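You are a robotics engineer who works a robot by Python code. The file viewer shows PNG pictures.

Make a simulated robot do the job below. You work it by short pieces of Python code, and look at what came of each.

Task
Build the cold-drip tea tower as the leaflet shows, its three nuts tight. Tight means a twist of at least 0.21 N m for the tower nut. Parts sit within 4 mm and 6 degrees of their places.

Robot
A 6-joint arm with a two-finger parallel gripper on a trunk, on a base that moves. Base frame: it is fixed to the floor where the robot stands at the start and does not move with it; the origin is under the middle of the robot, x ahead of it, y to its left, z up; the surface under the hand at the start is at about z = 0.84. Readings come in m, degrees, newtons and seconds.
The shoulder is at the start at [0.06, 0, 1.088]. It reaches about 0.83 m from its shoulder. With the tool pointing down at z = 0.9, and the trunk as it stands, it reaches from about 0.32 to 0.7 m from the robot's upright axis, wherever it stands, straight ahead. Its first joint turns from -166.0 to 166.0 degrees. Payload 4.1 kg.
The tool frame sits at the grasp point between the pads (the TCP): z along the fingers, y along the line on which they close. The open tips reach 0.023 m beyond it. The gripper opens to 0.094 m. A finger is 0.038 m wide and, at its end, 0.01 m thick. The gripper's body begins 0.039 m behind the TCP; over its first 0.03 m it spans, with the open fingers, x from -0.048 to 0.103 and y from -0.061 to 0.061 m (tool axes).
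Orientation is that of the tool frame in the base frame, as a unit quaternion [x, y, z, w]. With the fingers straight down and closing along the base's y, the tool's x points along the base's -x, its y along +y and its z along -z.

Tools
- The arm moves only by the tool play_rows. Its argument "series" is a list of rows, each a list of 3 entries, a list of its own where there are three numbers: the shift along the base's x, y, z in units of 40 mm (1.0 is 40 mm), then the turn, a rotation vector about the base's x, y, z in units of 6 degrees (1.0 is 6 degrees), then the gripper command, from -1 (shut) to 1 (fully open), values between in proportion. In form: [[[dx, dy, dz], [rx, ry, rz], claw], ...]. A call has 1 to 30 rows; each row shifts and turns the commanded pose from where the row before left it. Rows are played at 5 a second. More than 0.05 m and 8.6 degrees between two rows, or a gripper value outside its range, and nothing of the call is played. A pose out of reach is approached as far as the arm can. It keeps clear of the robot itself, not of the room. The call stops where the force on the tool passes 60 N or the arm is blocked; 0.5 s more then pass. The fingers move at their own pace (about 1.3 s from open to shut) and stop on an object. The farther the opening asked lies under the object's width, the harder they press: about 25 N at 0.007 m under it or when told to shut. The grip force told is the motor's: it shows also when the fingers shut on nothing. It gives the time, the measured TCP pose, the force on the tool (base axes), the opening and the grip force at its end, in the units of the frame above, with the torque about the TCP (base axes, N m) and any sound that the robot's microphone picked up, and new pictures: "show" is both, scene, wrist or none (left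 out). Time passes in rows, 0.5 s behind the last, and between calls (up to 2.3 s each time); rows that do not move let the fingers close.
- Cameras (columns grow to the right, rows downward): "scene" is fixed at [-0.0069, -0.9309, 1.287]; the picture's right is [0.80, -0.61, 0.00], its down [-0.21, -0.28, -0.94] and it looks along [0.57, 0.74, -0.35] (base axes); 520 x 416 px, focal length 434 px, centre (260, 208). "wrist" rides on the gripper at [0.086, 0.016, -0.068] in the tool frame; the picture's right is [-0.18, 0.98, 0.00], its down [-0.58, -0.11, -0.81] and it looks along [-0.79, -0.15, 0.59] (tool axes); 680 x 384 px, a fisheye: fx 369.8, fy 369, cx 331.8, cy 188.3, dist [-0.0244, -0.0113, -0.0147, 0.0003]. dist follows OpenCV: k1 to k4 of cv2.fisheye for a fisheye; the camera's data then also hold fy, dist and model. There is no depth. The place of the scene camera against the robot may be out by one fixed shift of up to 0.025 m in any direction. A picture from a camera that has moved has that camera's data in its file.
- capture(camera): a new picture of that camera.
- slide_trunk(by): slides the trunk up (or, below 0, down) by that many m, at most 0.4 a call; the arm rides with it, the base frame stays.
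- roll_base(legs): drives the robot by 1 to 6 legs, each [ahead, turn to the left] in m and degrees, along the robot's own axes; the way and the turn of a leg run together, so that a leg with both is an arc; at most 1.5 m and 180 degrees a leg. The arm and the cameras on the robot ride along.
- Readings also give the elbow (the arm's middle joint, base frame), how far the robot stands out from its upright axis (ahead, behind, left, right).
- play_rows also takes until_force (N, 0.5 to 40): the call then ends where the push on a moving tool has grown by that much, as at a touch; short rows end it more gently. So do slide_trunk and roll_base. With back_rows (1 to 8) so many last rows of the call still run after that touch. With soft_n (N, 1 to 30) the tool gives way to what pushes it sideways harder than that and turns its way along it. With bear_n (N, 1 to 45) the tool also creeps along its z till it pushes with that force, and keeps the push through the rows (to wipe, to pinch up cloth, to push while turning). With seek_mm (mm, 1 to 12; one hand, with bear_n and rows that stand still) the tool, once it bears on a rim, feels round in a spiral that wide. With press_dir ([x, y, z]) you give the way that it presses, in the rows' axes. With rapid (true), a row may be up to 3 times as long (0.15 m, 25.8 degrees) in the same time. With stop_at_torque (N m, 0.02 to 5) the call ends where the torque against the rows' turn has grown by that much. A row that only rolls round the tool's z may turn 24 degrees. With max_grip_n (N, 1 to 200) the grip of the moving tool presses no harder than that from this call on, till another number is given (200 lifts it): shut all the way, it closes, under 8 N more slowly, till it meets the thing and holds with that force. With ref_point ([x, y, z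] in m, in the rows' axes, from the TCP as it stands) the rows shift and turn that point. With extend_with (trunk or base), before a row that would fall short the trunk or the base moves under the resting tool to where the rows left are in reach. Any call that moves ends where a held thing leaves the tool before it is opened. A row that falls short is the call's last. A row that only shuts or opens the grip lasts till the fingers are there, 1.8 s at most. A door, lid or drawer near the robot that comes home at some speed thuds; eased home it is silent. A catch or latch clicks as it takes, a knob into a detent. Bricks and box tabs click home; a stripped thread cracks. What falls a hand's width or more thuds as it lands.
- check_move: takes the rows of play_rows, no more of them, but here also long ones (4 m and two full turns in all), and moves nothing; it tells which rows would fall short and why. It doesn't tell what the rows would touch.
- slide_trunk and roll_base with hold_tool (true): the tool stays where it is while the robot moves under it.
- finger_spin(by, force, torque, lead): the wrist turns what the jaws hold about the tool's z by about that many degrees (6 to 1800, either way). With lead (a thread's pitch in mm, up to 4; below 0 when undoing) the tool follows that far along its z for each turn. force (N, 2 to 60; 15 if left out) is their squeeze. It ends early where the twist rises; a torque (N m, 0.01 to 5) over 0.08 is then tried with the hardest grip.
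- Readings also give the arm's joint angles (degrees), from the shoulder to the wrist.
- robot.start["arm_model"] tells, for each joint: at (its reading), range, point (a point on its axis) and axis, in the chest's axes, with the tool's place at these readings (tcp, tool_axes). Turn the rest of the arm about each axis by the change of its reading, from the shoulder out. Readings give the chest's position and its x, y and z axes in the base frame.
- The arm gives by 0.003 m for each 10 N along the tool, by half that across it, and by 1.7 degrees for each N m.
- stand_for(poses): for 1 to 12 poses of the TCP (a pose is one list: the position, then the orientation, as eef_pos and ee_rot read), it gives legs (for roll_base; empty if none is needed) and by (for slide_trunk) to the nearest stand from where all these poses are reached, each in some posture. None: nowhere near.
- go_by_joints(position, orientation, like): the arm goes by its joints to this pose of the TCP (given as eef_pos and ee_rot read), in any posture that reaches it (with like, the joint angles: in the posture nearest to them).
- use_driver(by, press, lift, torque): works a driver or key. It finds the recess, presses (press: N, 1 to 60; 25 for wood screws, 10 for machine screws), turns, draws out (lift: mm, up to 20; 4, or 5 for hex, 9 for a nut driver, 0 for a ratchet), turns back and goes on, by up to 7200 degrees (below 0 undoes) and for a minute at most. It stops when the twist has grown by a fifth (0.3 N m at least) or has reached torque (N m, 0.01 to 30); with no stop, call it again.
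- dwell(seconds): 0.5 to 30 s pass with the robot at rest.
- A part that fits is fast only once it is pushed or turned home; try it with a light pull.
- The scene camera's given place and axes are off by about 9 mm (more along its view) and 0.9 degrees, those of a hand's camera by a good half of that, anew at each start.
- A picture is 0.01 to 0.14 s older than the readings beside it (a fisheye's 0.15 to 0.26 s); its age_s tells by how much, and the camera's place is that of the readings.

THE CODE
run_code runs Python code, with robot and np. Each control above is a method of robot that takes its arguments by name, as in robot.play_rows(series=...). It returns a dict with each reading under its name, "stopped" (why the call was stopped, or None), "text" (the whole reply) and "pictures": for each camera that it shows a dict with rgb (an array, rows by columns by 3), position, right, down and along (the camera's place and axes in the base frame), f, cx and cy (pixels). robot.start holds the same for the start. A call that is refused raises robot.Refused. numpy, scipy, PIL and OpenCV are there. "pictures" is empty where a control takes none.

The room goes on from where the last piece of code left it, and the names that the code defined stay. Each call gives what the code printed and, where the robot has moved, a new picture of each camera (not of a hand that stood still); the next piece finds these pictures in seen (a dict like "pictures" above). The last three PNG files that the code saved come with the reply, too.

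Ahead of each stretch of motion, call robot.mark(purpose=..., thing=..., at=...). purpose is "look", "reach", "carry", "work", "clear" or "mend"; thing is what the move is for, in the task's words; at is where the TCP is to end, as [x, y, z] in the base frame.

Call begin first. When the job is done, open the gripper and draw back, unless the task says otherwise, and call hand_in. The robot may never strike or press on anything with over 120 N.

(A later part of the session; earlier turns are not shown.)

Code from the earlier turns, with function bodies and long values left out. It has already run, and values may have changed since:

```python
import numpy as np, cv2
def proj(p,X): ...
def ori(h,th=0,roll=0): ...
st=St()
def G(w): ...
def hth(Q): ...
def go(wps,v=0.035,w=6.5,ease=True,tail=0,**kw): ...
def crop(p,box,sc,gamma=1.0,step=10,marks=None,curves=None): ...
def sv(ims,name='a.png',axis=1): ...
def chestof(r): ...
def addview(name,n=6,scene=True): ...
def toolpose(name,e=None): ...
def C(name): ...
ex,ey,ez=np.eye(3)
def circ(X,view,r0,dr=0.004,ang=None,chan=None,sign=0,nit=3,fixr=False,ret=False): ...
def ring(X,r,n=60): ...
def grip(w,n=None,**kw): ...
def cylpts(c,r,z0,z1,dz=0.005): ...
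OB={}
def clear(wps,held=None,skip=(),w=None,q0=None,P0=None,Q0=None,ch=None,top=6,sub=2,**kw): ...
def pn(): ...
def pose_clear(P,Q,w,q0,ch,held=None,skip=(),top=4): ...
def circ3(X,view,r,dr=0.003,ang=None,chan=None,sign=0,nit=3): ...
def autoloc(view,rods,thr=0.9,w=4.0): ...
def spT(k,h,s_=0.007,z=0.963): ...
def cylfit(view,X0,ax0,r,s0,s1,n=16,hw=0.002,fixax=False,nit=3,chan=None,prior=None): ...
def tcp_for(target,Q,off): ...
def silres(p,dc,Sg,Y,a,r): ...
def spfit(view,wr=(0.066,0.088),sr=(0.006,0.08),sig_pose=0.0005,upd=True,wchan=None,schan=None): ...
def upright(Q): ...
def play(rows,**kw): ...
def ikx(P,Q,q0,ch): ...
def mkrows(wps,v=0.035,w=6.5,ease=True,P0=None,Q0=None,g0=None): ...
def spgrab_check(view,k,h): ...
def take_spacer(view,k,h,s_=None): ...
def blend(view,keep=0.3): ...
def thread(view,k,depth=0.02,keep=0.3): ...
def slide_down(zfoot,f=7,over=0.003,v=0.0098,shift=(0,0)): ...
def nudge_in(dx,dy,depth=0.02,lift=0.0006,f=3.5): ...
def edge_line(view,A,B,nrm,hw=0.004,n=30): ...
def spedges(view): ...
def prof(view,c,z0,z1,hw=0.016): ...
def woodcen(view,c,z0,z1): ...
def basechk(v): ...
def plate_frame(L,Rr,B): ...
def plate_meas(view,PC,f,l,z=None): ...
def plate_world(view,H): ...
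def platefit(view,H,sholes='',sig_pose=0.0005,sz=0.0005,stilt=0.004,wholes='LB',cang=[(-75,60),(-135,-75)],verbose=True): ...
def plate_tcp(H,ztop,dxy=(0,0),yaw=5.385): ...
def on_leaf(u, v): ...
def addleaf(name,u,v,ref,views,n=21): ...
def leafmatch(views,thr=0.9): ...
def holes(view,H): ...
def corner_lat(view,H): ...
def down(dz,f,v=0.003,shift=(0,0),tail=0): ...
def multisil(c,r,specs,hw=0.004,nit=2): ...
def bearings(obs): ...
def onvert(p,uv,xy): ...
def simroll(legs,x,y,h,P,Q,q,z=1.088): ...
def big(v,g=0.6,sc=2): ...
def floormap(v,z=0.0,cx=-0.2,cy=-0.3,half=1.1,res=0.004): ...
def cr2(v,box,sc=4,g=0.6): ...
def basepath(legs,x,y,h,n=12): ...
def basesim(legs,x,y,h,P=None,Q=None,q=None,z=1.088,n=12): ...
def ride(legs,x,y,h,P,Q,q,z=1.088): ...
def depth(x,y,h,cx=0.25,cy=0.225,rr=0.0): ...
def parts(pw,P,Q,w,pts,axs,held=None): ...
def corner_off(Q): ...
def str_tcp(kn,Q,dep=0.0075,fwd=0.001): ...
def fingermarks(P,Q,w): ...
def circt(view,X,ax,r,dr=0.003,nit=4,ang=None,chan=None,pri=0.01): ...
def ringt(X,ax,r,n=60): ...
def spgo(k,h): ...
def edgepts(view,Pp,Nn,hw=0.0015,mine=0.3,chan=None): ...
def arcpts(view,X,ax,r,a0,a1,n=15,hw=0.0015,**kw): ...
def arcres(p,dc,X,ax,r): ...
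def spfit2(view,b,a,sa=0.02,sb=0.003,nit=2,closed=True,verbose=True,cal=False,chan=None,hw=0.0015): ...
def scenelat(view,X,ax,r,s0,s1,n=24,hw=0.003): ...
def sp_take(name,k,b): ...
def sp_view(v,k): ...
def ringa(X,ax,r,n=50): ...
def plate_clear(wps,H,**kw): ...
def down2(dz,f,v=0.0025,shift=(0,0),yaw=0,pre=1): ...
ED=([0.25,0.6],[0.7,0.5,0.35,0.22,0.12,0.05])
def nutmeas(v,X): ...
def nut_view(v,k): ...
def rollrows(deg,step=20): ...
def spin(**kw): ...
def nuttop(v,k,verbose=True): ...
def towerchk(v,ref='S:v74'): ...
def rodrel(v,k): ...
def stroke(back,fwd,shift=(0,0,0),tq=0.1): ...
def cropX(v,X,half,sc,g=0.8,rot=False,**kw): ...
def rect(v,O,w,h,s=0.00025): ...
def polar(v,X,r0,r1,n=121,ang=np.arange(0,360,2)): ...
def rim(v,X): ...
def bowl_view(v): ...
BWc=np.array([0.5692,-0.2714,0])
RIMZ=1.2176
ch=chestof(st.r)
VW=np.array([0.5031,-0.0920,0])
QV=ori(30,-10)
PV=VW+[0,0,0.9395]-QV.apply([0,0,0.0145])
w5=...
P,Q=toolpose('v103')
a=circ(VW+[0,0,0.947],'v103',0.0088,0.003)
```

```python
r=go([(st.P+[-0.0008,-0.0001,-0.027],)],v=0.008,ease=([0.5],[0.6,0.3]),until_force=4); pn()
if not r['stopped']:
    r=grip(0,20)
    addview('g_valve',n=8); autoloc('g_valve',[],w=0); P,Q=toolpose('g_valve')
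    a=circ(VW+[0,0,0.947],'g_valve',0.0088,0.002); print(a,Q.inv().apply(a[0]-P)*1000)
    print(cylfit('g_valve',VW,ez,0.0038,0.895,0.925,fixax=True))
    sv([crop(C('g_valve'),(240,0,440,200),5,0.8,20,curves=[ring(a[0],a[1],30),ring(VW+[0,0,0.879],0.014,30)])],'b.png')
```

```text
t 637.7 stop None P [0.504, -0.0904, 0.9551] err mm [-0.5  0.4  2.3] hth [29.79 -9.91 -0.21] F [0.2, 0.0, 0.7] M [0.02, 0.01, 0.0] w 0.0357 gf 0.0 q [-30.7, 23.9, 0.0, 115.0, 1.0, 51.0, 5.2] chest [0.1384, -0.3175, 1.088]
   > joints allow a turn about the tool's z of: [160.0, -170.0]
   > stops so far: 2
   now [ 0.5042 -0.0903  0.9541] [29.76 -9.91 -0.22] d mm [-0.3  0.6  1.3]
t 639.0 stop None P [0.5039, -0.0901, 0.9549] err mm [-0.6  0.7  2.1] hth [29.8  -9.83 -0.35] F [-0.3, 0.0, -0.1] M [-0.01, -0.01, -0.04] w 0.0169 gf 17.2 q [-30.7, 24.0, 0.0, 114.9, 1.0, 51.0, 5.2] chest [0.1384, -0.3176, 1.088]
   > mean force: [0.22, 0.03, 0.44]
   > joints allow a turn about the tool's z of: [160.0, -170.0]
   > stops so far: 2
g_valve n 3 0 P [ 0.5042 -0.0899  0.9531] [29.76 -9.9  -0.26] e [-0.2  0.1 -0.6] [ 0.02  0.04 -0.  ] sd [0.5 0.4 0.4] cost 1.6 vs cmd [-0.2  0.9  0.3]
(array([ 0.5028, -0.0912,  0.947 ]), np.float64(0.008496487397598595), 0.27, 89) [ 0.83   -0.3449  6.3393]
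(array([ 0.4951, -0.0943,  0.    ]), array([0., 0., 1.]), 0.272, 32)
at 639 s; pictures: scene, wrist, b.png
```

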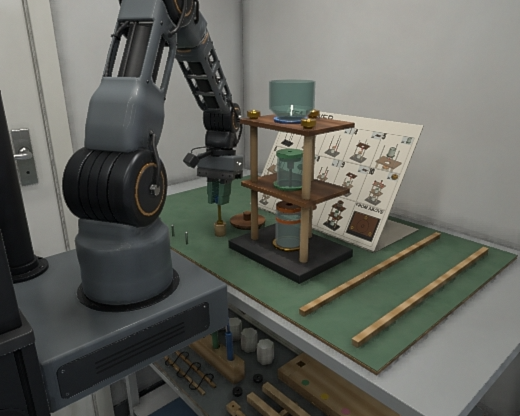

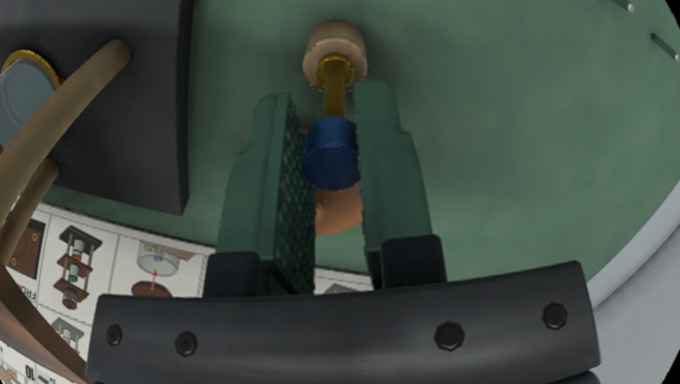

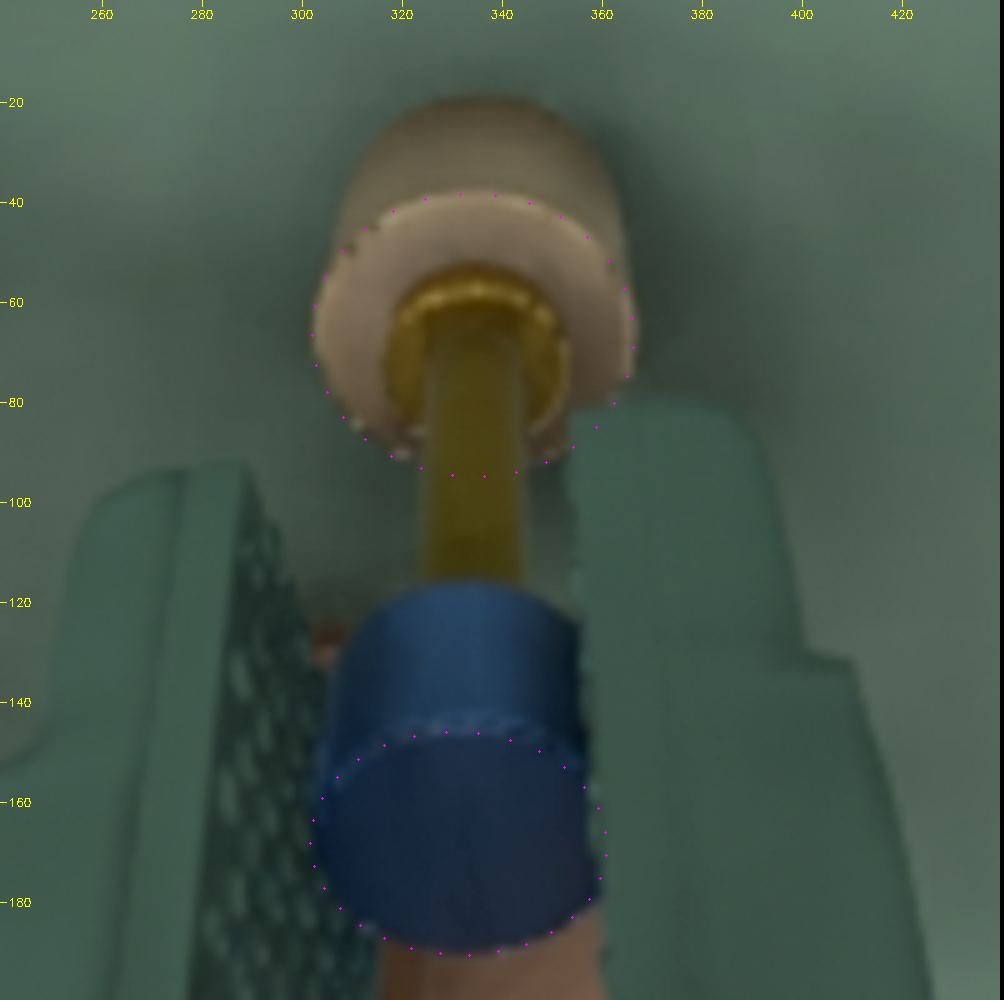

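```python
robot.mark(purpose='carry',thing='valve',at=[0.571,-0.273,1.207])
r=go([(st.P+[0,0,0.045],)],v=0.005,ease=([0.4,0.7],[0.7]),until_force=5); pn()
addview('v104',n=8); autoloc('v104',[],w=0); P,Q=toolpose('v104')
Pg_,Qg_=toolpose('g_valve'); HK=Qg_.inv().apply(np.array([0.5031,-0.0916,0.947])-Pg_); AXV=Qg_.inv().apply(ez); print(HK*1000,AXV)
top=P+Q.apply(HK); cv=[ring(top-Q.apply(AXV)*d,r0,12) for d,r0 in ((0,0.0088),(0.068,0.0075),(0.078,0.003),(0.088,0.003),(0.098,0.003))]
sv([crop(C('v104'),(280,0,400,130),7,0.8,20,curves=cv[1:]),cropX('S:v104',top-[0,0,0.075],28,16,curves=cv[1:])],'b.png')
```

```text
t 641.6 stop None P [0.504, -0.0904, 0.9986] err mm [-0.5  0.4  0.8] hth [29.8  -9.83 -0.35] F [0.5, -0.3, -0.2] M [-0.01, 0.03, -0.04] w 0.0169 gf 16.9 q [-30.7, 18.6, 0.0, 113.4, 0.9, 57.8, 5.3] chest [0.1383, -0.3176, 1.088]
   > joints allow a turn about the tool's z of: [160.0, -170.0]
   > stops so far: 2
   now [ 0.5044 -0.0902  0.9988] [29.79 -9.82 -0.29] d mm [-0.1  0.7  1. ]
v104 n 6 0 P [ 0.5046 -0.0904  0.9969] [29.77 -9.89 -0.18] e [ 0.1 -0.4 -1.9] [ 0.06  0.11 -0.02] sd [0.4 0.3 0.6] cost 8.0 vs cmd [ 0.2  0.4 -0.8]
[ 0.741  -0.8361  6.326 ] [ 0.1719 -0.0045 -0.9851]
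at 642 s; pictures: scene, wrist, b.png
```

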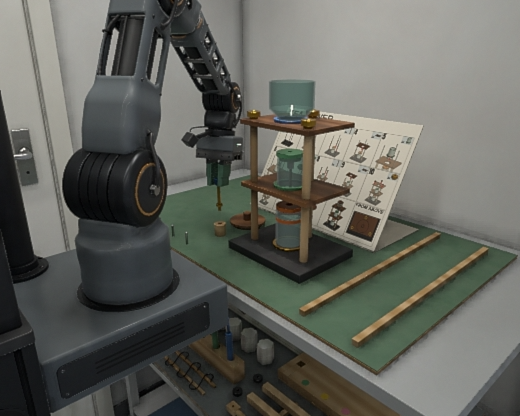

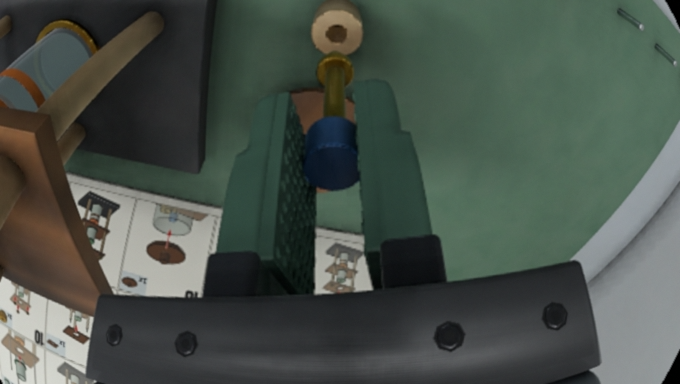

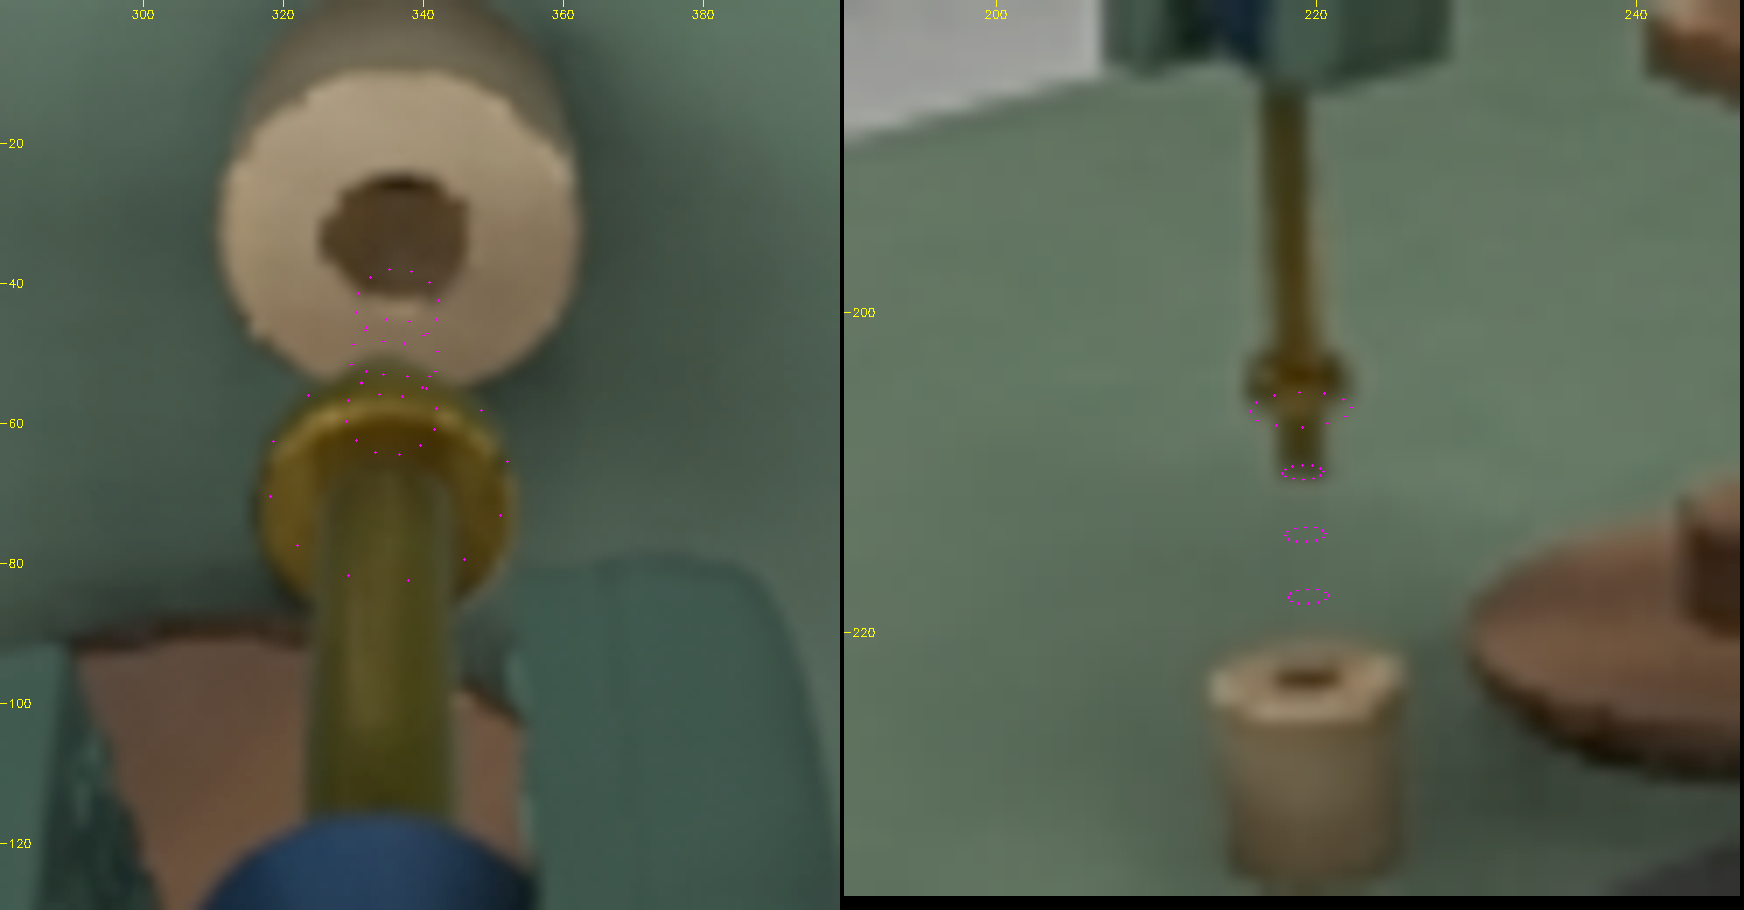

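```python
def zfit(v,c,r,zs,ang=None,**kw):
    for z in zs: 
        a=circ(np.r_[c[:2],z],v,r,0.0012,ang=ang,**kw); print('  ',v,z,np.round((a[0]-c)[:2]*1000,2),round(a[1],4),a[2:])
# floor hole: far edge of its top
zfit('v102',np.array([0.5691,-0.2714,0]),0.0042,(1.131,1.133,1.135),ang=[(-41-100,-41+100)])
zfit('v96',np.array([0.5092,0.1968,0]),0.0042,(0.857,0.859,0.861),ang=[(35-100,35+100)])
zfit('v97',np.array([0.5094,0.1965,0]),0.0042,(0.857,0.859,0.861),ang=[(35-100,35+100)])
print('collar')
for v in ('v103','g_valve'):
    zfit(v,VW,0.008,(0.882,0.884,0.886),ang=[(30-130,30-35),(30+35,30+130)])
    zfit(v,VW,0.014,(0.878,0.880),ang=[(30+60,30+300)])
sv([crop(C('v102'),(320,15,355,50),24,0.8,5),crop(C('v97'),(320,22,355,57),24,0.8,5)],'b.png')
```

```text
v102 1.131 [ 1.13 -1.77] 0.0038 (0.12, 67)
   v102 1.133 [ 0.65 -1.13] 0.0037 (0.12, 67)
   v102 1.135 [ 0.23 -0.57] 0.0037 (0.1, 67)
   v96 0.857 [1.67 1.33] 0.004 (0.24, 67)
   v96 0.859 [1.13 1.12] 0.004 (0.14, 66)
   v96 0.861 [-0.15 -0.32] 0.0047 (0.26, 67)
   v97 0.857 [3.13 1.08] 0.0032 (0.19, 67)
   v97 0.859 [1.04 1.01] 0.0042 (0.15, 66)
   v97 0.861 [0.3  0.68] 0.0042 (0.15, 66)
collar
   v103 0.882 [2.06 0.39] 0.0075 (0.19, 61)
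   v103 0.884 [1.39 0.16] 0.0074 (0.19, 62)
   v103 0.886 [ 0.51 -0.1 ] 0.0073 (0.19, 62)
   v103 0.878 [0.85 0.13] 0.0141 (0.14, 80)
   v103 0.88 [ 0.1 -0.1] 0.0139 (0.13, 80)
   g_valve 0.882 [1.33 0.42] 0.0077 (0.14, 63)
   g_valve 0.884 [0.44 0.13] 0.0077 (0.14, 63)
   g_valve 0.886 [-0.43 -0.12] 0.0075 (0.13, 63)
   g_valve 0.878 [0.1  0.35] 0.0141 (0.13, 79)
   g_valve 0.88 [-0.79  0.08] 0.0139 (0.13, 79)
at 642 s; pictures: b.png
```

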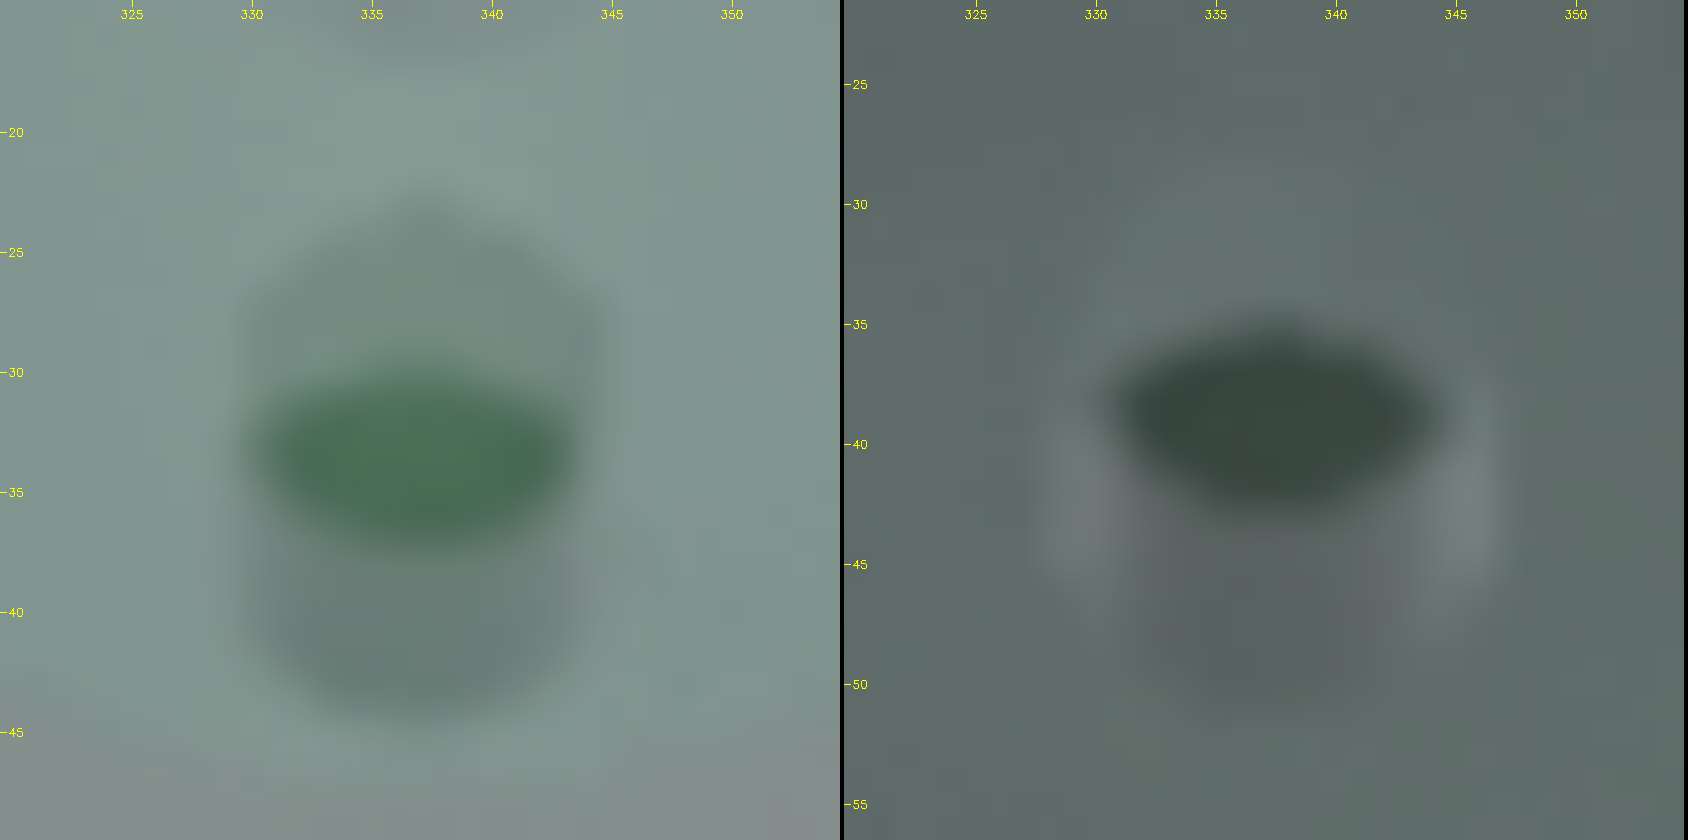

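```python
HC=Qg_.inv().apply(np.array([0.5031,-0.092,0.885])-Pg_); HK=Qg_.inv().apply(np.array([0.5031,-0.092,0.947])-Pg_)
def valve_meas(v):
    P,Q=toolpose(v); hd=hth(Q)[0]; Xc=P+Q.apply(HC); Xk=P+Q.apply(HK)
    a=circ(Xc,v,0.0076,0.0012,ang=[(hd-130,hd-35),(hd+35,hd+130)],fixr=True)
    k=circ(Xk,v,0.0087,0.0012,ang=[(hd-110,hd+40),(hd+150,hd+250)],fixr=True)
    s1=scenelat(v,np.r_[Xc[:2],0],ez,0.0038,Xc[2]+0.004,Xc[2]+0.022,hw=0.003); s2=scenelat(v,np.r_[Xc[:2],0],ez,0.0038,Xc[2]+0.022,Xc[2]+0.04,hw=0.003)
    print(v,'collar in hand',np.round(Q.inv().apply(a[0]-P)*1000,2),a[2:],'knob',np.round(Q.inv().apply(k[0]-P)*1000,2),k[2:],'scene',s1,s2); return a[0],k[0]
print(HC*1000,HK*1000)
valve_meas('g_valve'); valve_meas('v104')
P,Q=toolpose('v104'); cX,kX=valve_meas('v104')
HT=Q.inv().apply(cX+(cX-kX)*0.018/0.062*[0.5,0.5,1]-P); print(HT*1000)
OB.pop('valve',None); OB['holder']=cylpts(VW,0.014,0.848,0.879)
OB['bowl']=np.concatenate([np.c_[ring(BWc+[0,0,z],rr,60),np.zeros(60)] for z,rr in [(z,rr) for z in np.arange(1.166,1.2177,0.0043) for rr in (0.042,0.045)]+[(1.155,0.034),(1.146,0.025),(1.146,0.035)]])
FL=1.1333; QH=ori(-41,-9.85); PH=tcp_for(np.r_[BWc[:2],FL+0.005],QH,HT); print(PH)
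w6=[(st.P+[0,0.003,0.08],st.Q),(np.array([0.512,-0.10,1.24]),ori(15,-9.85)),(np.array([0.535,-0.18,1.33]),ori(-15,-9.85)),(PH+[-0.002,0.008,0.105],ori(-39,-9.85)),(PH+[0,0,0.07],QH),(PH,QH)]
q=clear(w6,v=0.04,w=0.018,ease=ED,top=8,held=((HT+HK)/2,AXV,0.008,0.04))
```

```text
[-9.7213 -0.9054 67.4382] [ 0.9363 -1.1833  6.3617]
g_valve collar in hand [-9.58 -0.85 67.46] (0.15, 63) knob [ 0.89 -1.26  6.35] (0.46, 84) scene (0.17, -0.21) (0.19, -0.32)
v104 collar in hand [-9.45 -0.64 67.49] (0.26, 63) knob [ 0.89 -0.35  6.35] (0.37, 82) scene (0.86, -0.51) (0.81, -0.52)
v104 collar in hand [-9.45 -0.64 67.49] (0.26, 63) knob [ 0.89 -0.35  6.35] (0.37, 82) scene (0.86, -0.51) (0.81, -0.52)
[-12.4912  -0.657   85.2261]
[ 0.5713 -0.2724  1.2244]
23 rows; ik err 0 q end [ 2.   4.   0.  91.8  6.8 91.3 43.7] max dq [4.4 3.2 0.  7.3 0.7 6.8 4.4] min [-30.9   4.    0.   69.8   1.1  57.7   4.8] max [  2.   18.8   0.  113.4   7.1 110.8  45. ]
   [('held', 'shelf2', -2, 23), ('fing', 'bowl', 10, 23), ('held', 'bowl', 17, 23), ('held', 'holder', 33, 0), ('body', 'bowl', 38, 23), ('held', 'nutB', 42, 22), ('rail', 'bowl', 42, 23), ('wrist', 'shelf2', 44, 0)]
at 642 s; pictures: none, as the robot has not moved
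```

```python
r=go(w6,v=0.036,ease=([0.3,0.65],[0.7,0.55,0.45,0.35,0.25,0.15,0.07]),tail=2); pn()
def valve_view(v):
    addview(v,n=10); autoloc(v,[],w=2); P,Q=toolpose(v); t=P+Q.apply(HT); print('tip',t,'off',np.round((t-BWc)[:2]*1000,2))
    X=rim(v,np.r_[BWc[:2],RIMZ]); print('rim-BWc',np.round((X-BWc)[:2]*1000,2),circ3(X,v,0.045,0.0012))
    a=circ(np.r_[BWc[:2],1.1455],v,0.035,0.002,ang=[(-41-100,-41-25),(-41+25,-41+100)],chan=(-1,0,1),sign=-1); print('blue collar',np.round((a[0]-BWc)[:2]*1000,2),a[1:])
    valve_meas(v)
    print('scene bowl',scenelat(v,BWc,ez,0.045,1.175,1.21,hw=0.004))
    u,w_=np.round(proj(C('S:'+v),t+[0,0,0.04])).astype(int)
    sv([crop(C(v),(305,25,370,95),12,0.8,10,curves=[ring(np.r_[BWc[:2],FL],0.0044,24),ring(np.r_[BWc[:2],FL-0.012],0.0044,12),ring(t,0.0036,20)]),crop(C('S:'+v),(u-30,w_-25,u+30,w_+25),12,0.8,10,curves=[ring(t+[0,0,0.018],0.0076,16)])],'b.png'); return t
t=valve_view('v105')
```

```text
t 647.0 stop None P [0.5718, -0.2722, 1.2249] err mm [0.5 0.2 0.5] hth [-40.77  -9.84   0.14] F [0.5, 0.4, -1.0] M [-0.04, 0.04, -0.01] w 0.0169 gf 17.2 q [1.9, 4.0, 0.0, 91.7, 6.8, 91.3, 43.6] chest [0.1384, -0.3176, 1.088]
   > mean force: [0.06, -0.16, -0.46]
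   > joints allow a turn about the tool's z of: [120.0, -210.0]
   > stops so far: 2
   now [ 0.572  -0.2718  1.2246] [-40.82  -9.8    0.11] d mm [0.6 0.6 0.2]
v105 n 17 0 P [ 0.5722 -0.2727  1.2244] [-40.87  -9.77   0.1 ] e [ 0.1 -0.6  0.1] [-0.02 -0.02 -0.05] sd [0.3 0.4 0.3] cost 3.5 vs cmd [ 0.9 -0.3 -0. ]
   bias [ 0.1  0.2 -0.7]
tip [ 0.5702 -0.2717  1.1383] off [ 1.04 -0.26]
v105 (array([ 0.5694, -0.2713,  1.2176]), np.float64(0.04483353696419777), 0.13, 66) (array([ 0.5694, -0.2714,  1.2176]), np.float64(0.04182714181678686), 0.14, 77) 
 rim centre in hand [ 1.8251 -0.8297  7.1907]
rim-BWc [0.18 0.06] (array([ 0.5695, -0.2715,  1.2173]), 0.13, 66)
blue collar [-0.   -0.05] (np.float64(0.03495685876099601), 0.22, 34)
v105 collar in hand [-9.77 -0.26 67.43] (0.14, 63) knob [0.93 0.24 6.36] (0.15, 84) scene (0.22, 0.03) (0.28, 0.03)
scene bowl (-0.21, -1.13)
at 647 s; pictures: scene, wrist, b.png
```

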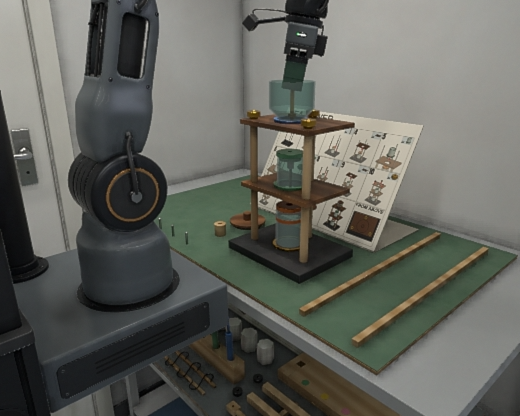

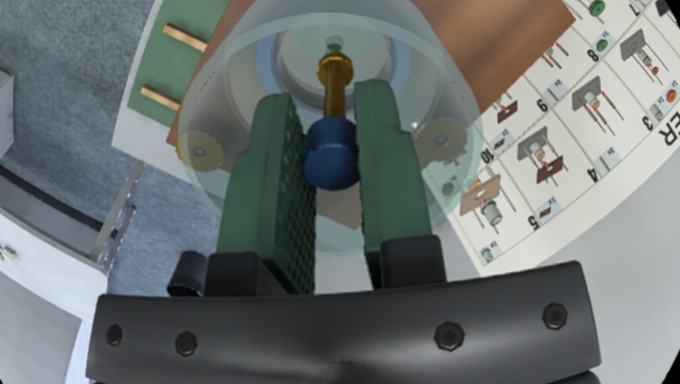

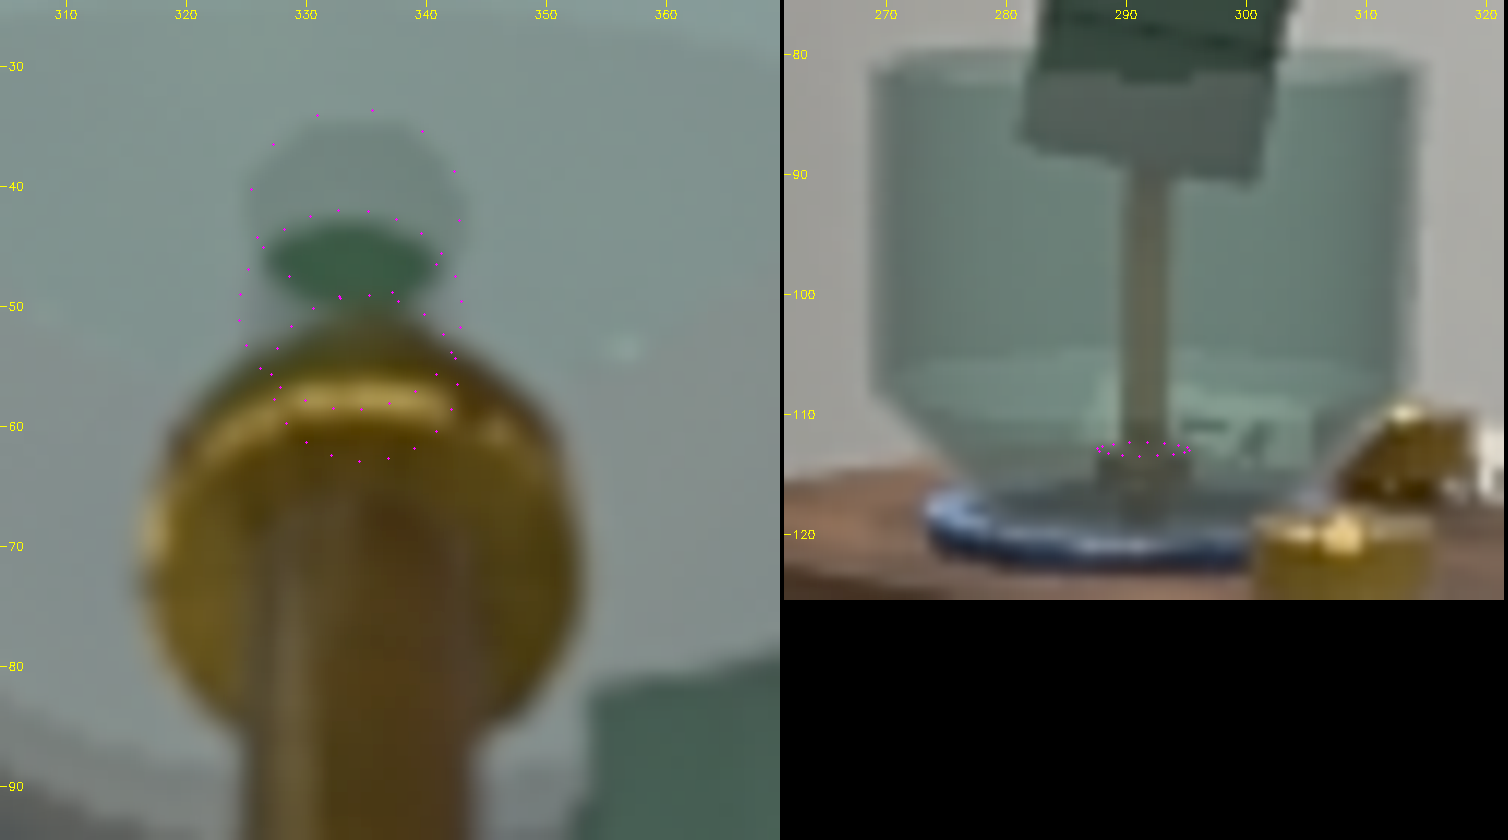

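```python
r=down2(0.0195,2.0,v=0.002,shift=(-0.0010,0.0))
t=valve_view('v106')
```

```text
t 649.8 stop stopped in row 11: the force on the tool changed by as much as was asked; the commanded pose now lies on the row's line, as far along as the tool got P [0.5704, -0.2718, 1.2083] err mm [0.1 0.6 3.4] hth [-40.77  -9.84   0.14] F [-0.2, 1.2, 0.7] M [0.04, 0.01, 0.01] w 0.0169 gf 17.1 q [1.8, 3.8, 0.0, 94.6, 6.8, 88.6, 43.4] chest [0.1383, -0.3176, 1.0879]
   > joints allow a turn about the tool's z of: [120.0, -210.0]
   > stops so far: 2
   > stopped in row 11: the force on the tool changed by as much as was asked; the commanded pose now lies on the row's line, as far along as the tool got
   now [ 0.5705 -0.2713  1.2085] [-40.83  -9.79   0.11] d mm [0.2 1.1 0. ]
v106 n 14 0 P [ 0.5705 -0.272   1.2085] [-40.88  -9.77   0.11] e [ 0.  -0.6  0.1] [-0.01 -0.01 -0.05] sd [0.3 0.4 0.3] cost 2.9 vs cmd [0.2 0.4 0. ]
   bias [ 0.1  0.2 -0.7]
tip [ 0.5686 -0.271   1.1224] off [-0.64  0.41]
v106 (array([ 0.5691, -0.2712,  1.2176]), np.float64(0.044747944853869195), 0.14, 68) (array([ 0.5694, -0.2714,  1.2176]), np.float64(0.041900276744104674), 0.14, 73) 
 rim centre in hand [ 2.9457 -0.2373 -8.7151]
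rim-BWc [0.08 0.11] (array([ 0.5694, -0.2715,  1.2172]), 0.14, 68)
blue collar [ 0.58 -1.01] (np.float64(0.0348754394231716), 0.19, 40)
v106 collar in hand [-9.81 -0.22 67.42] (0.21, 63) knob [0.96 0.23 6.37] (0.16, 84) scene (0.36, -0.14) (0.33, -0.06)
scene bowl (-0.22, -1.13)
at 650 s; pictures: scene, wrist, b.png
```

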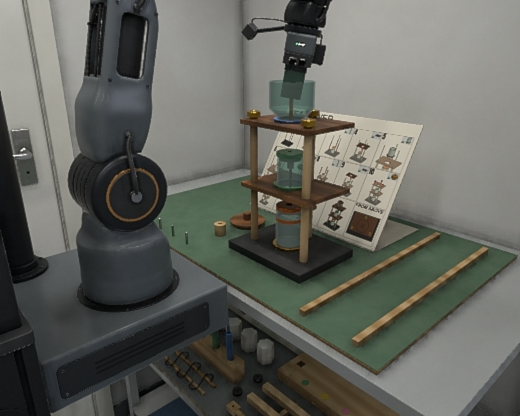

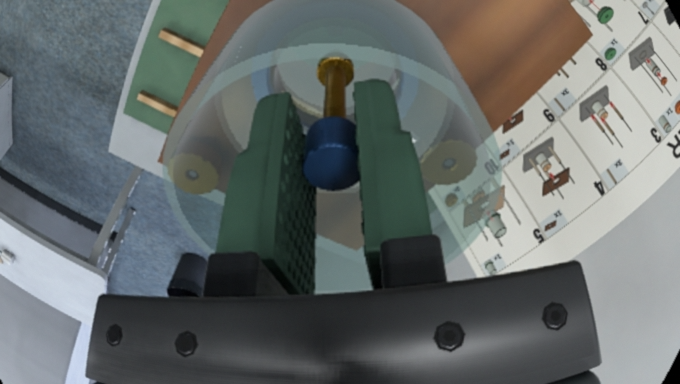

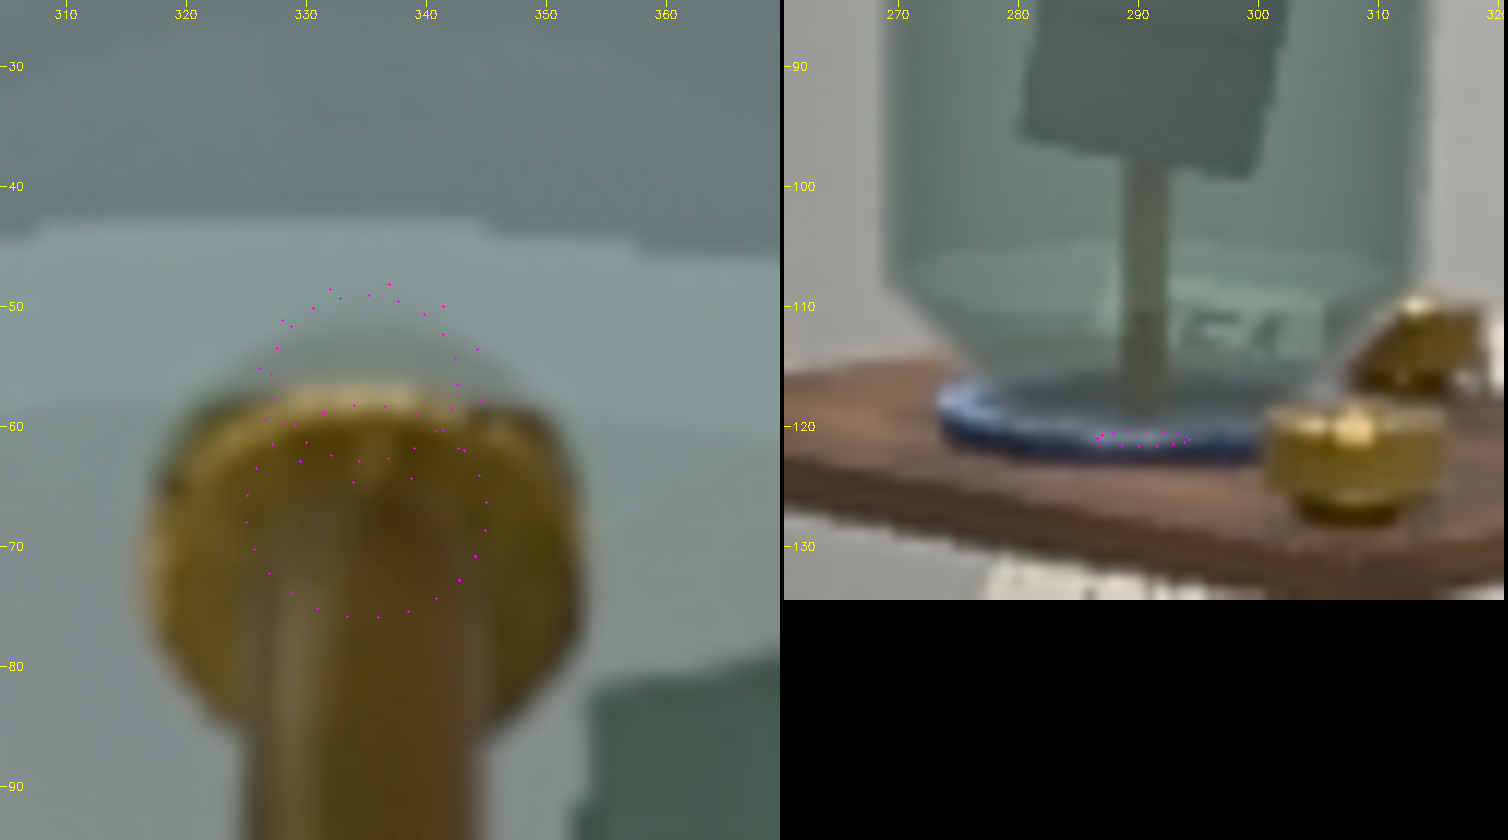

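```python
robot.mark(purpose='clear',thing='valve',at=list(map(float,st.P+[0,0,0.05])))
r=play([[[0,0,-0.0006/0.04],[0,0,0],-1.0],[[0,0,0],[0,0,0],G(0.028)]]); pn()
addview('v107',n=8); autoloc('v107',[],w=0); c_,k_=valve_meas('v107'); print(c_,k_)
WL=np.array([0.5944,-0.078,0])
c,r_=multisil(WL,0.009,[('g_sp6',0.868,0.878,(1,-1)),('v12',0.868,0.878,(1,-1)),('v4',0.868,0.878,(1,-1)),('v103',0.868,0.878,(1,-1)),('v95',0.868,0.878,(1,-1))],hw=0.003,nit=3)
cv=[ring(c+[0,0,z],r0,30) for z,r0 in ((0.881,r_),(0.865,r_),(0.861,0.047),(0.856,0.047),(0.848,0.041))]
sv([cropX('v103',c+[0,0,0.865],75,5,rot=True,curves=cv),cropX('v4',c+[0,0,0.865],70,5,rot=True,curves=cv)],'a.png')
sv([cropX('g_sp6',c+[0,0,0.865],80,5,rot=True,curves=cv),cropX('S:v107',c+[0,0,0.865],25,14,curves=cv)],'b.png')
```

```text
t 650.7 stop None P [0.5697, -0.2723, 1.2077] err mm [-0.6  0.1 -0.2] hth [-40.76  -9.8    0.03] F [0.4, -0.3, 0.8] M [-0.02, 0.03, 0.01] w 0.0277 gf 0.0 q [1.9, 3.9, 0.0, 94.7, 6.8, 88.5, 43.3] chest [0.1383, -0.3176, 1.0879]
   > joints allow a turn about the tool's z of: [120.0, -210.0]
   > stops so far: 2
   now [ 0.5705 -0.2719  1.2074] [-40.83  -9.81   0.03] d mm [ 0.2  0.5 -0.5]
v107 n 12 0 P [ 0.5709 -0.2722  1.2073] [-40.91  -9.83   0.08] e [ 0.3 -0.3  0.1] [ 0.05 -0.02 -0.08] sd [0.4 0.4 0.4] cost 3.2 vs cmd [ 0.6  0.2 -0.6]
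v107 collar in hand [-10.37  -0.41  67.33] (0.17, 63) knob [ 0.09 -0.41  6.22] (0.21, 78) scene (0.38, -0.25) (-0.33, -0.13)
[ 0.5698 -0.2716  1.1392] [ 0.5698 -0.2718  1.2012]
[ 0.5951 -0.0768  0.    ] 0.0107 [('g_sp6', 20, -0.06, 0.01), ('v12', 20, -0.02, 0.13), ('v4', 20, -0.01, 0.05), ('v103', 20, 0.15, -0.29), ('v95', 20, -0.53, -0.32)]
at 651 s; pictures: scene, wrist, a.png, b.png
```

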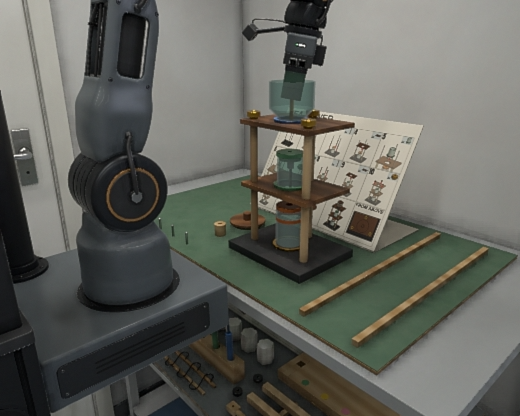

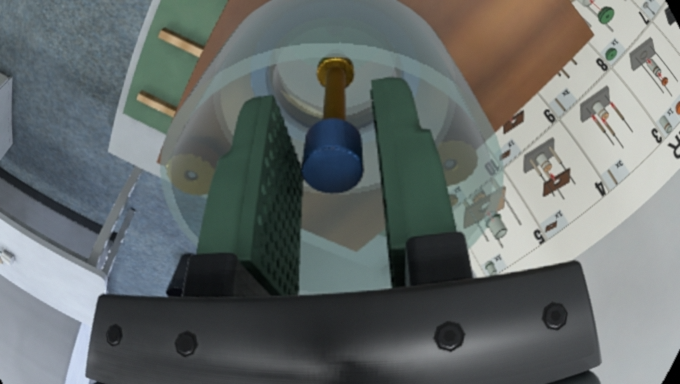

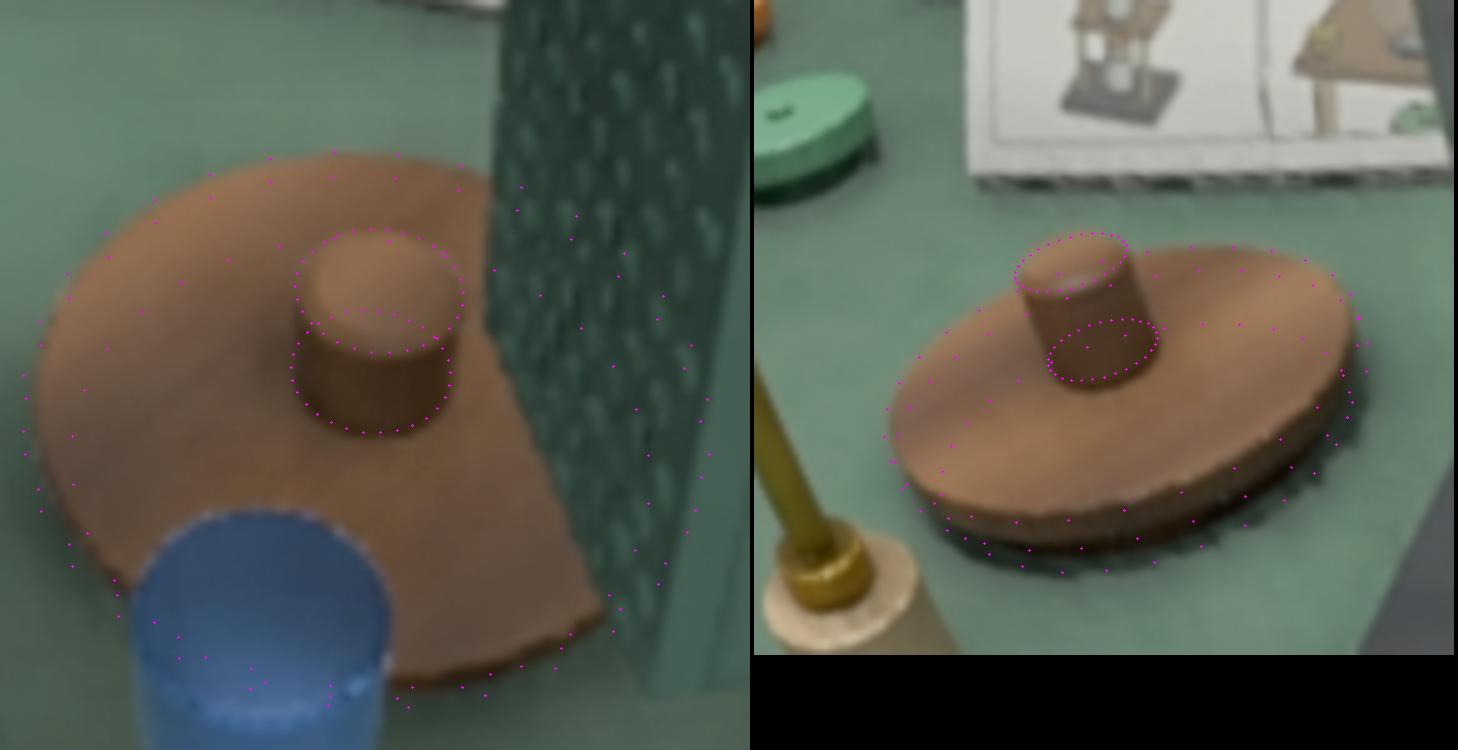

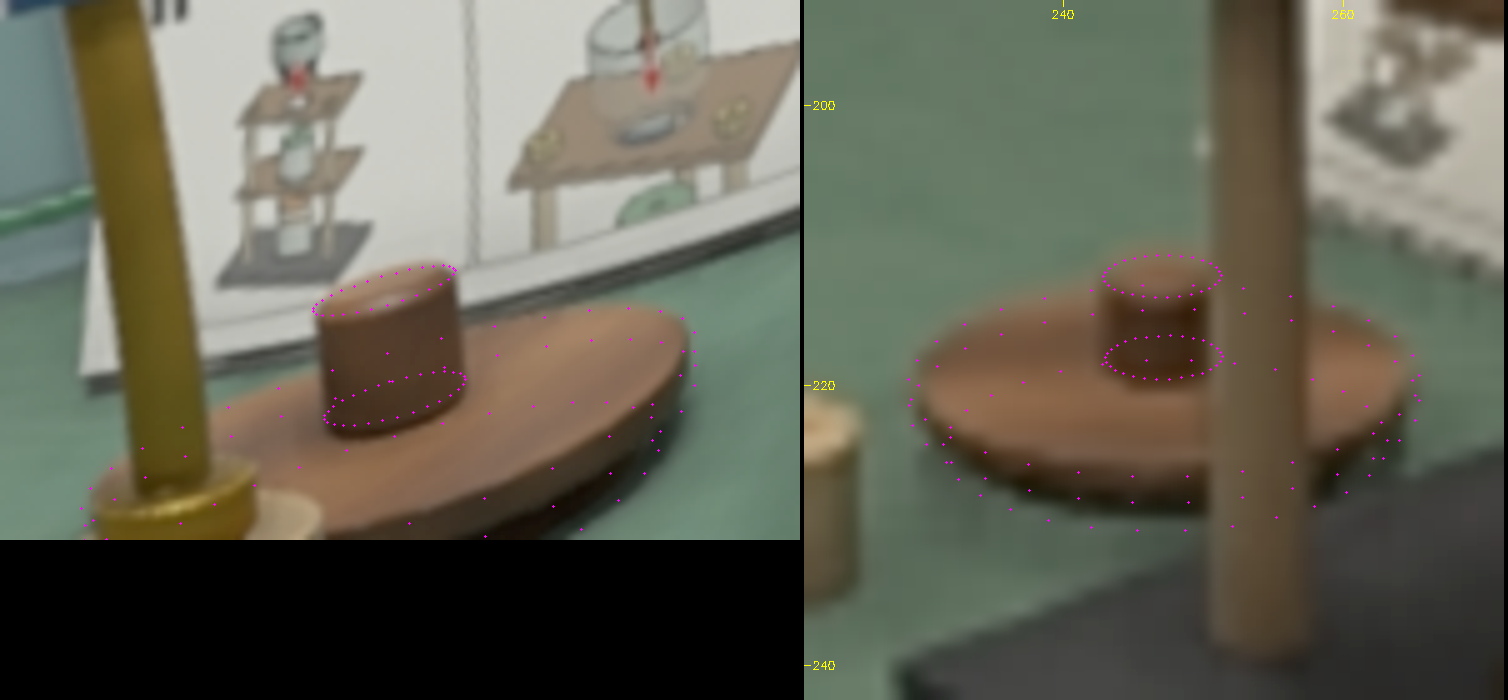

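```python
WL=np.array([0.5951,-0.0768,0]); ch=chestof(st.r); print(ch)
OB['valve']=np.r_[cylpts(BWc,0.009,1.186,1.2013),cylpts(BWc,0.0035,1.133,1.186)]
OB['wlid']=np.r_[cylpts(WL,0.045,0.848,0.863),cylpts(WL,0.011,0.863,0.881)]
for h,th in ((30,0),(30,-10),(60,-10),(90,-10),(110,-10),(90,-15),(110,-15),(120,-20),(-60,10),(-60,15),(-70,20),(30,10)):
    Q=ori(h,th); P=WL+[0,0,0.8645+0.019*abs(np.sin(np.radians(th)))]-Q.apply([0,0,0.023])
    pose_clear(P,Q,0.04,np.array([-28,40,0,90,0,60,30.-h]),ch,skip=('wlid',),top=5)
```

```text
(array([ 0.1383, -0.3176,  1.0879]), np.float64(4.9049644270711354))
[ 0.595 -0.077  0.888] [30.  0.] [-25.8  39.2   0.  102.7  -0.   38.1   0.7] 0.0 wrist [ 0.6  -0.08  1.06] [(25, 'fore', 'shelf2'), (26, 'fore', 'nutL'), (36, 'fore', 'rodL'), (40, 'fore', 'spL2'), (42, 'fing', 'base')]
[ 0.599 -0.075  0.89 ] [ 30. -10.] [-25.7  43.7   0.   93.7   0.1  52.5   0.6] 0.0 wrist [ 0.63 -0.06  1.07] [(33, 'fore', 'shelf2'), (34, 'fore', 'nutL'), (42, 'fing', 'base'), (44, 'fore', 'rodL'), (50, 'fore', 'spL2')]
[ 0.597 -0.073  0.89 ] [ 60. -10.] [-27.8  43.2   0.   94.8  -5.9  51.  -23.3] 0.0 wrist [ 0.61 -0.05  1.06] [(16, 'cam', 'shelf1'), (27, 'cam', 'spL'), (32, 'cam', 'rodL'), (33, 'cam', 'spL2'), (36, 'brk', 'shelf1')]
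[ 0.595 -0.073  0.89 ] [ 90. -10.] [-29.4  41.6   0.   98.  -11.4  46.7 -47.5] 0.0 wrist [ 0.59 -0.04  1.06] [(0, 'cam', 'shelf1'), (13, 'brk', 'shelf1'), (27, 'cam', 'spL'), (32, 'cam', 'rodL'), (34, 'cam', 'spL2')]
[ 0.594 -0.073  0.89 ] [110. -10.] [-30.   40.1   0.  100.8 -14.4  42.6 -64.2] 0.0 wrist [ 0.58 -0.04  1.06] [(-1, 'cam', 'shelf1'), (10, 'brk', 'shelf1'), (42, 'fing', 'holder'), (50, 'fore', 'shelf2'), (52, 'fore', 'nutL')]
[ 0.595 -0.071  0.892] [ 90. -15.] [-31.   43.1   0.   95.4 -15.6  51.5 -43.3] 0.0 wrist [ 0.6  -0.03  1.06] [(2, 'cam', 'shelf1'), (21, 'brk', 'shelf1'), (35, 'cam', 'spL'), (36, 'cam', 'spL2'), (40, 'cam', 'rodL')]
[ 0.593 -0.071  0.892] [110. -15.] [-32.   41.    0.   99.6 -20.3  45.7 -58.1] 0.0 wrist [ 0.58 -0.03  1.06] [(-1, 'cam', 'shelf1'), (17, 'brk', 'shelf1'), (42, 'fing', 'holder'), (56, 'fing', 'base'), (58, 'cam', 'spL')]
[ 0.591 -0.07   0.893] [120. -20.] [-34.2  40.6   0.  101.2 -28.4  45.2 -59.4] 0.0 wrist [ 0.56 -0.02  1.06] [(8, 'cam', 'shelf1'), (28, 'brk', 'shelf1'), (39, 'fing', 'holder'), (52, 'body', 'holder'), (52, 'fing', 'base')]
[ 0.593 -0.073  0.89 ] [-60.  10.] [-30.1  39.3   0.  102.3 -15.5  40.3 107. ] 0.0 wrist [ 0.58 -0.05  1.07] [(39, 'fing', 'holder'), (49, 'fore', 'shelf2'), (50, 'fing', 'base'), (52, 'fore', 'nutL'), (54, 'body', 'holder')]
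[ 0.592 -0.072  0.892] [-60.  15.] [-32.2  39.9   0.  101.8 -22.4  42.4 114.2] 0.0 wrist [ 0.57 -0.03  1.06] [(39, 'fing', 'holder'), (51, 'fing', 'base'), (53, 'body', 'holder'), (59, 'rail', 'holder'), (60, 'fore', 'shelf2')]
[ 0.592 -0.069  0.893] [-70.  20.] [-33.9  42.1   0.   98.2 -25.3  49.2 127.1] 0.0 wrist [ 0.57 -0.01  1.06] [(42, 'fing', 'holder'), (56, 'fing', 'base'), (59, 'body', 'holder'), (63, 'fing', 'leaflet'), (64, 'rail', 'holder')]
[ 0.592 -0.079  0.89 ] [30. 10.] [-25.8  34.9   0.  111.   -0.3  24.1   1. ] 0.0 wrist [ 0.57 -0.09  1.06] [(15, 'fore', 'shelf2'), (19, 'fore', 'nutL'), (29, 'fore', 'spL2'), (30, 'fore', 'rodL'), (35, 'wrist', 'shelf1')]
at 651 s; pictures: none, as the robot has not moved
```

```python
QW=ori(30,-10); PW=WL+[0,0,0.8683]-QW.apply([0,0,0.023])
P0=st.P.copy(); Q0=st.Q
w7=[(P0+[0,0,0.03],Q0,G(0.028)),(P0+[0,0,0.056],Q0,G(0.028)),(np.array([0.578,-0.17,1.268]),ori(-18,-10),G(0.035)),(np.array([0.59,-0.065,1.20]),ori(8,-10),G(0.04)),(np.array([0.598,-0.058,1.05]),ori(27,-10),G(0.04)),(PW+[0,0.003,0.06],QW,G(0.04)),(PW+[0,0,0.026],QW,G(0.04))]
q=clear(w7,v=0.036,ease=([0.15,0.3,0.45,0.7],ED[1]),top=10)
rows,PP,QQ,gg=mkrows(w7,v=0.036,ease=([0.15,0.3,0.45,0.7],ED[1])); print(np.round(PP[:9]-P0,4))
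```

```text
24 rows; ik err 0 q end [-25.7  40.6   0.   93.9   0.1  55.5   0.6] max dq [5.2 3.3 0.  4.6 0.8 5.5 5.1] min [-27.2   3.8   0.   70.4   0.1  55.5   0.6] max [  2.   40.6   0.   94.8   6.9 101.5  44.5]
   [('fing', 'bowl', 5, 0), ('fing', 'valve', 5, 0), ('fing', 'wlid', 16, 24), ('body', 'bowl', 22, 0), ('rail', 'bowl', 25, 0), ('fing', 'nutB', 31, 0), ('fing', 'rodB', 39, 0), ('fore', 'shelf2', 39, 24), ('fore', 'nutL', 40, 24), ('fing', 'shelf2', 42, 0)]
[[0.     0.     0.    ]
 [0.     0.     0.0052]
 [0.     0.     0.0157]
 [0.     0.     0.0315]
 [0.     0.     0.056 ]
 [0.0009 0.0134 0.0582]
 [0.0032 0.0451 0.0595]
 [0.0059 0.0819 0.06  ]
 [0.0085 0.1121 0.0593]]
at 651 s; pictures: none, as the robot has not moved
```

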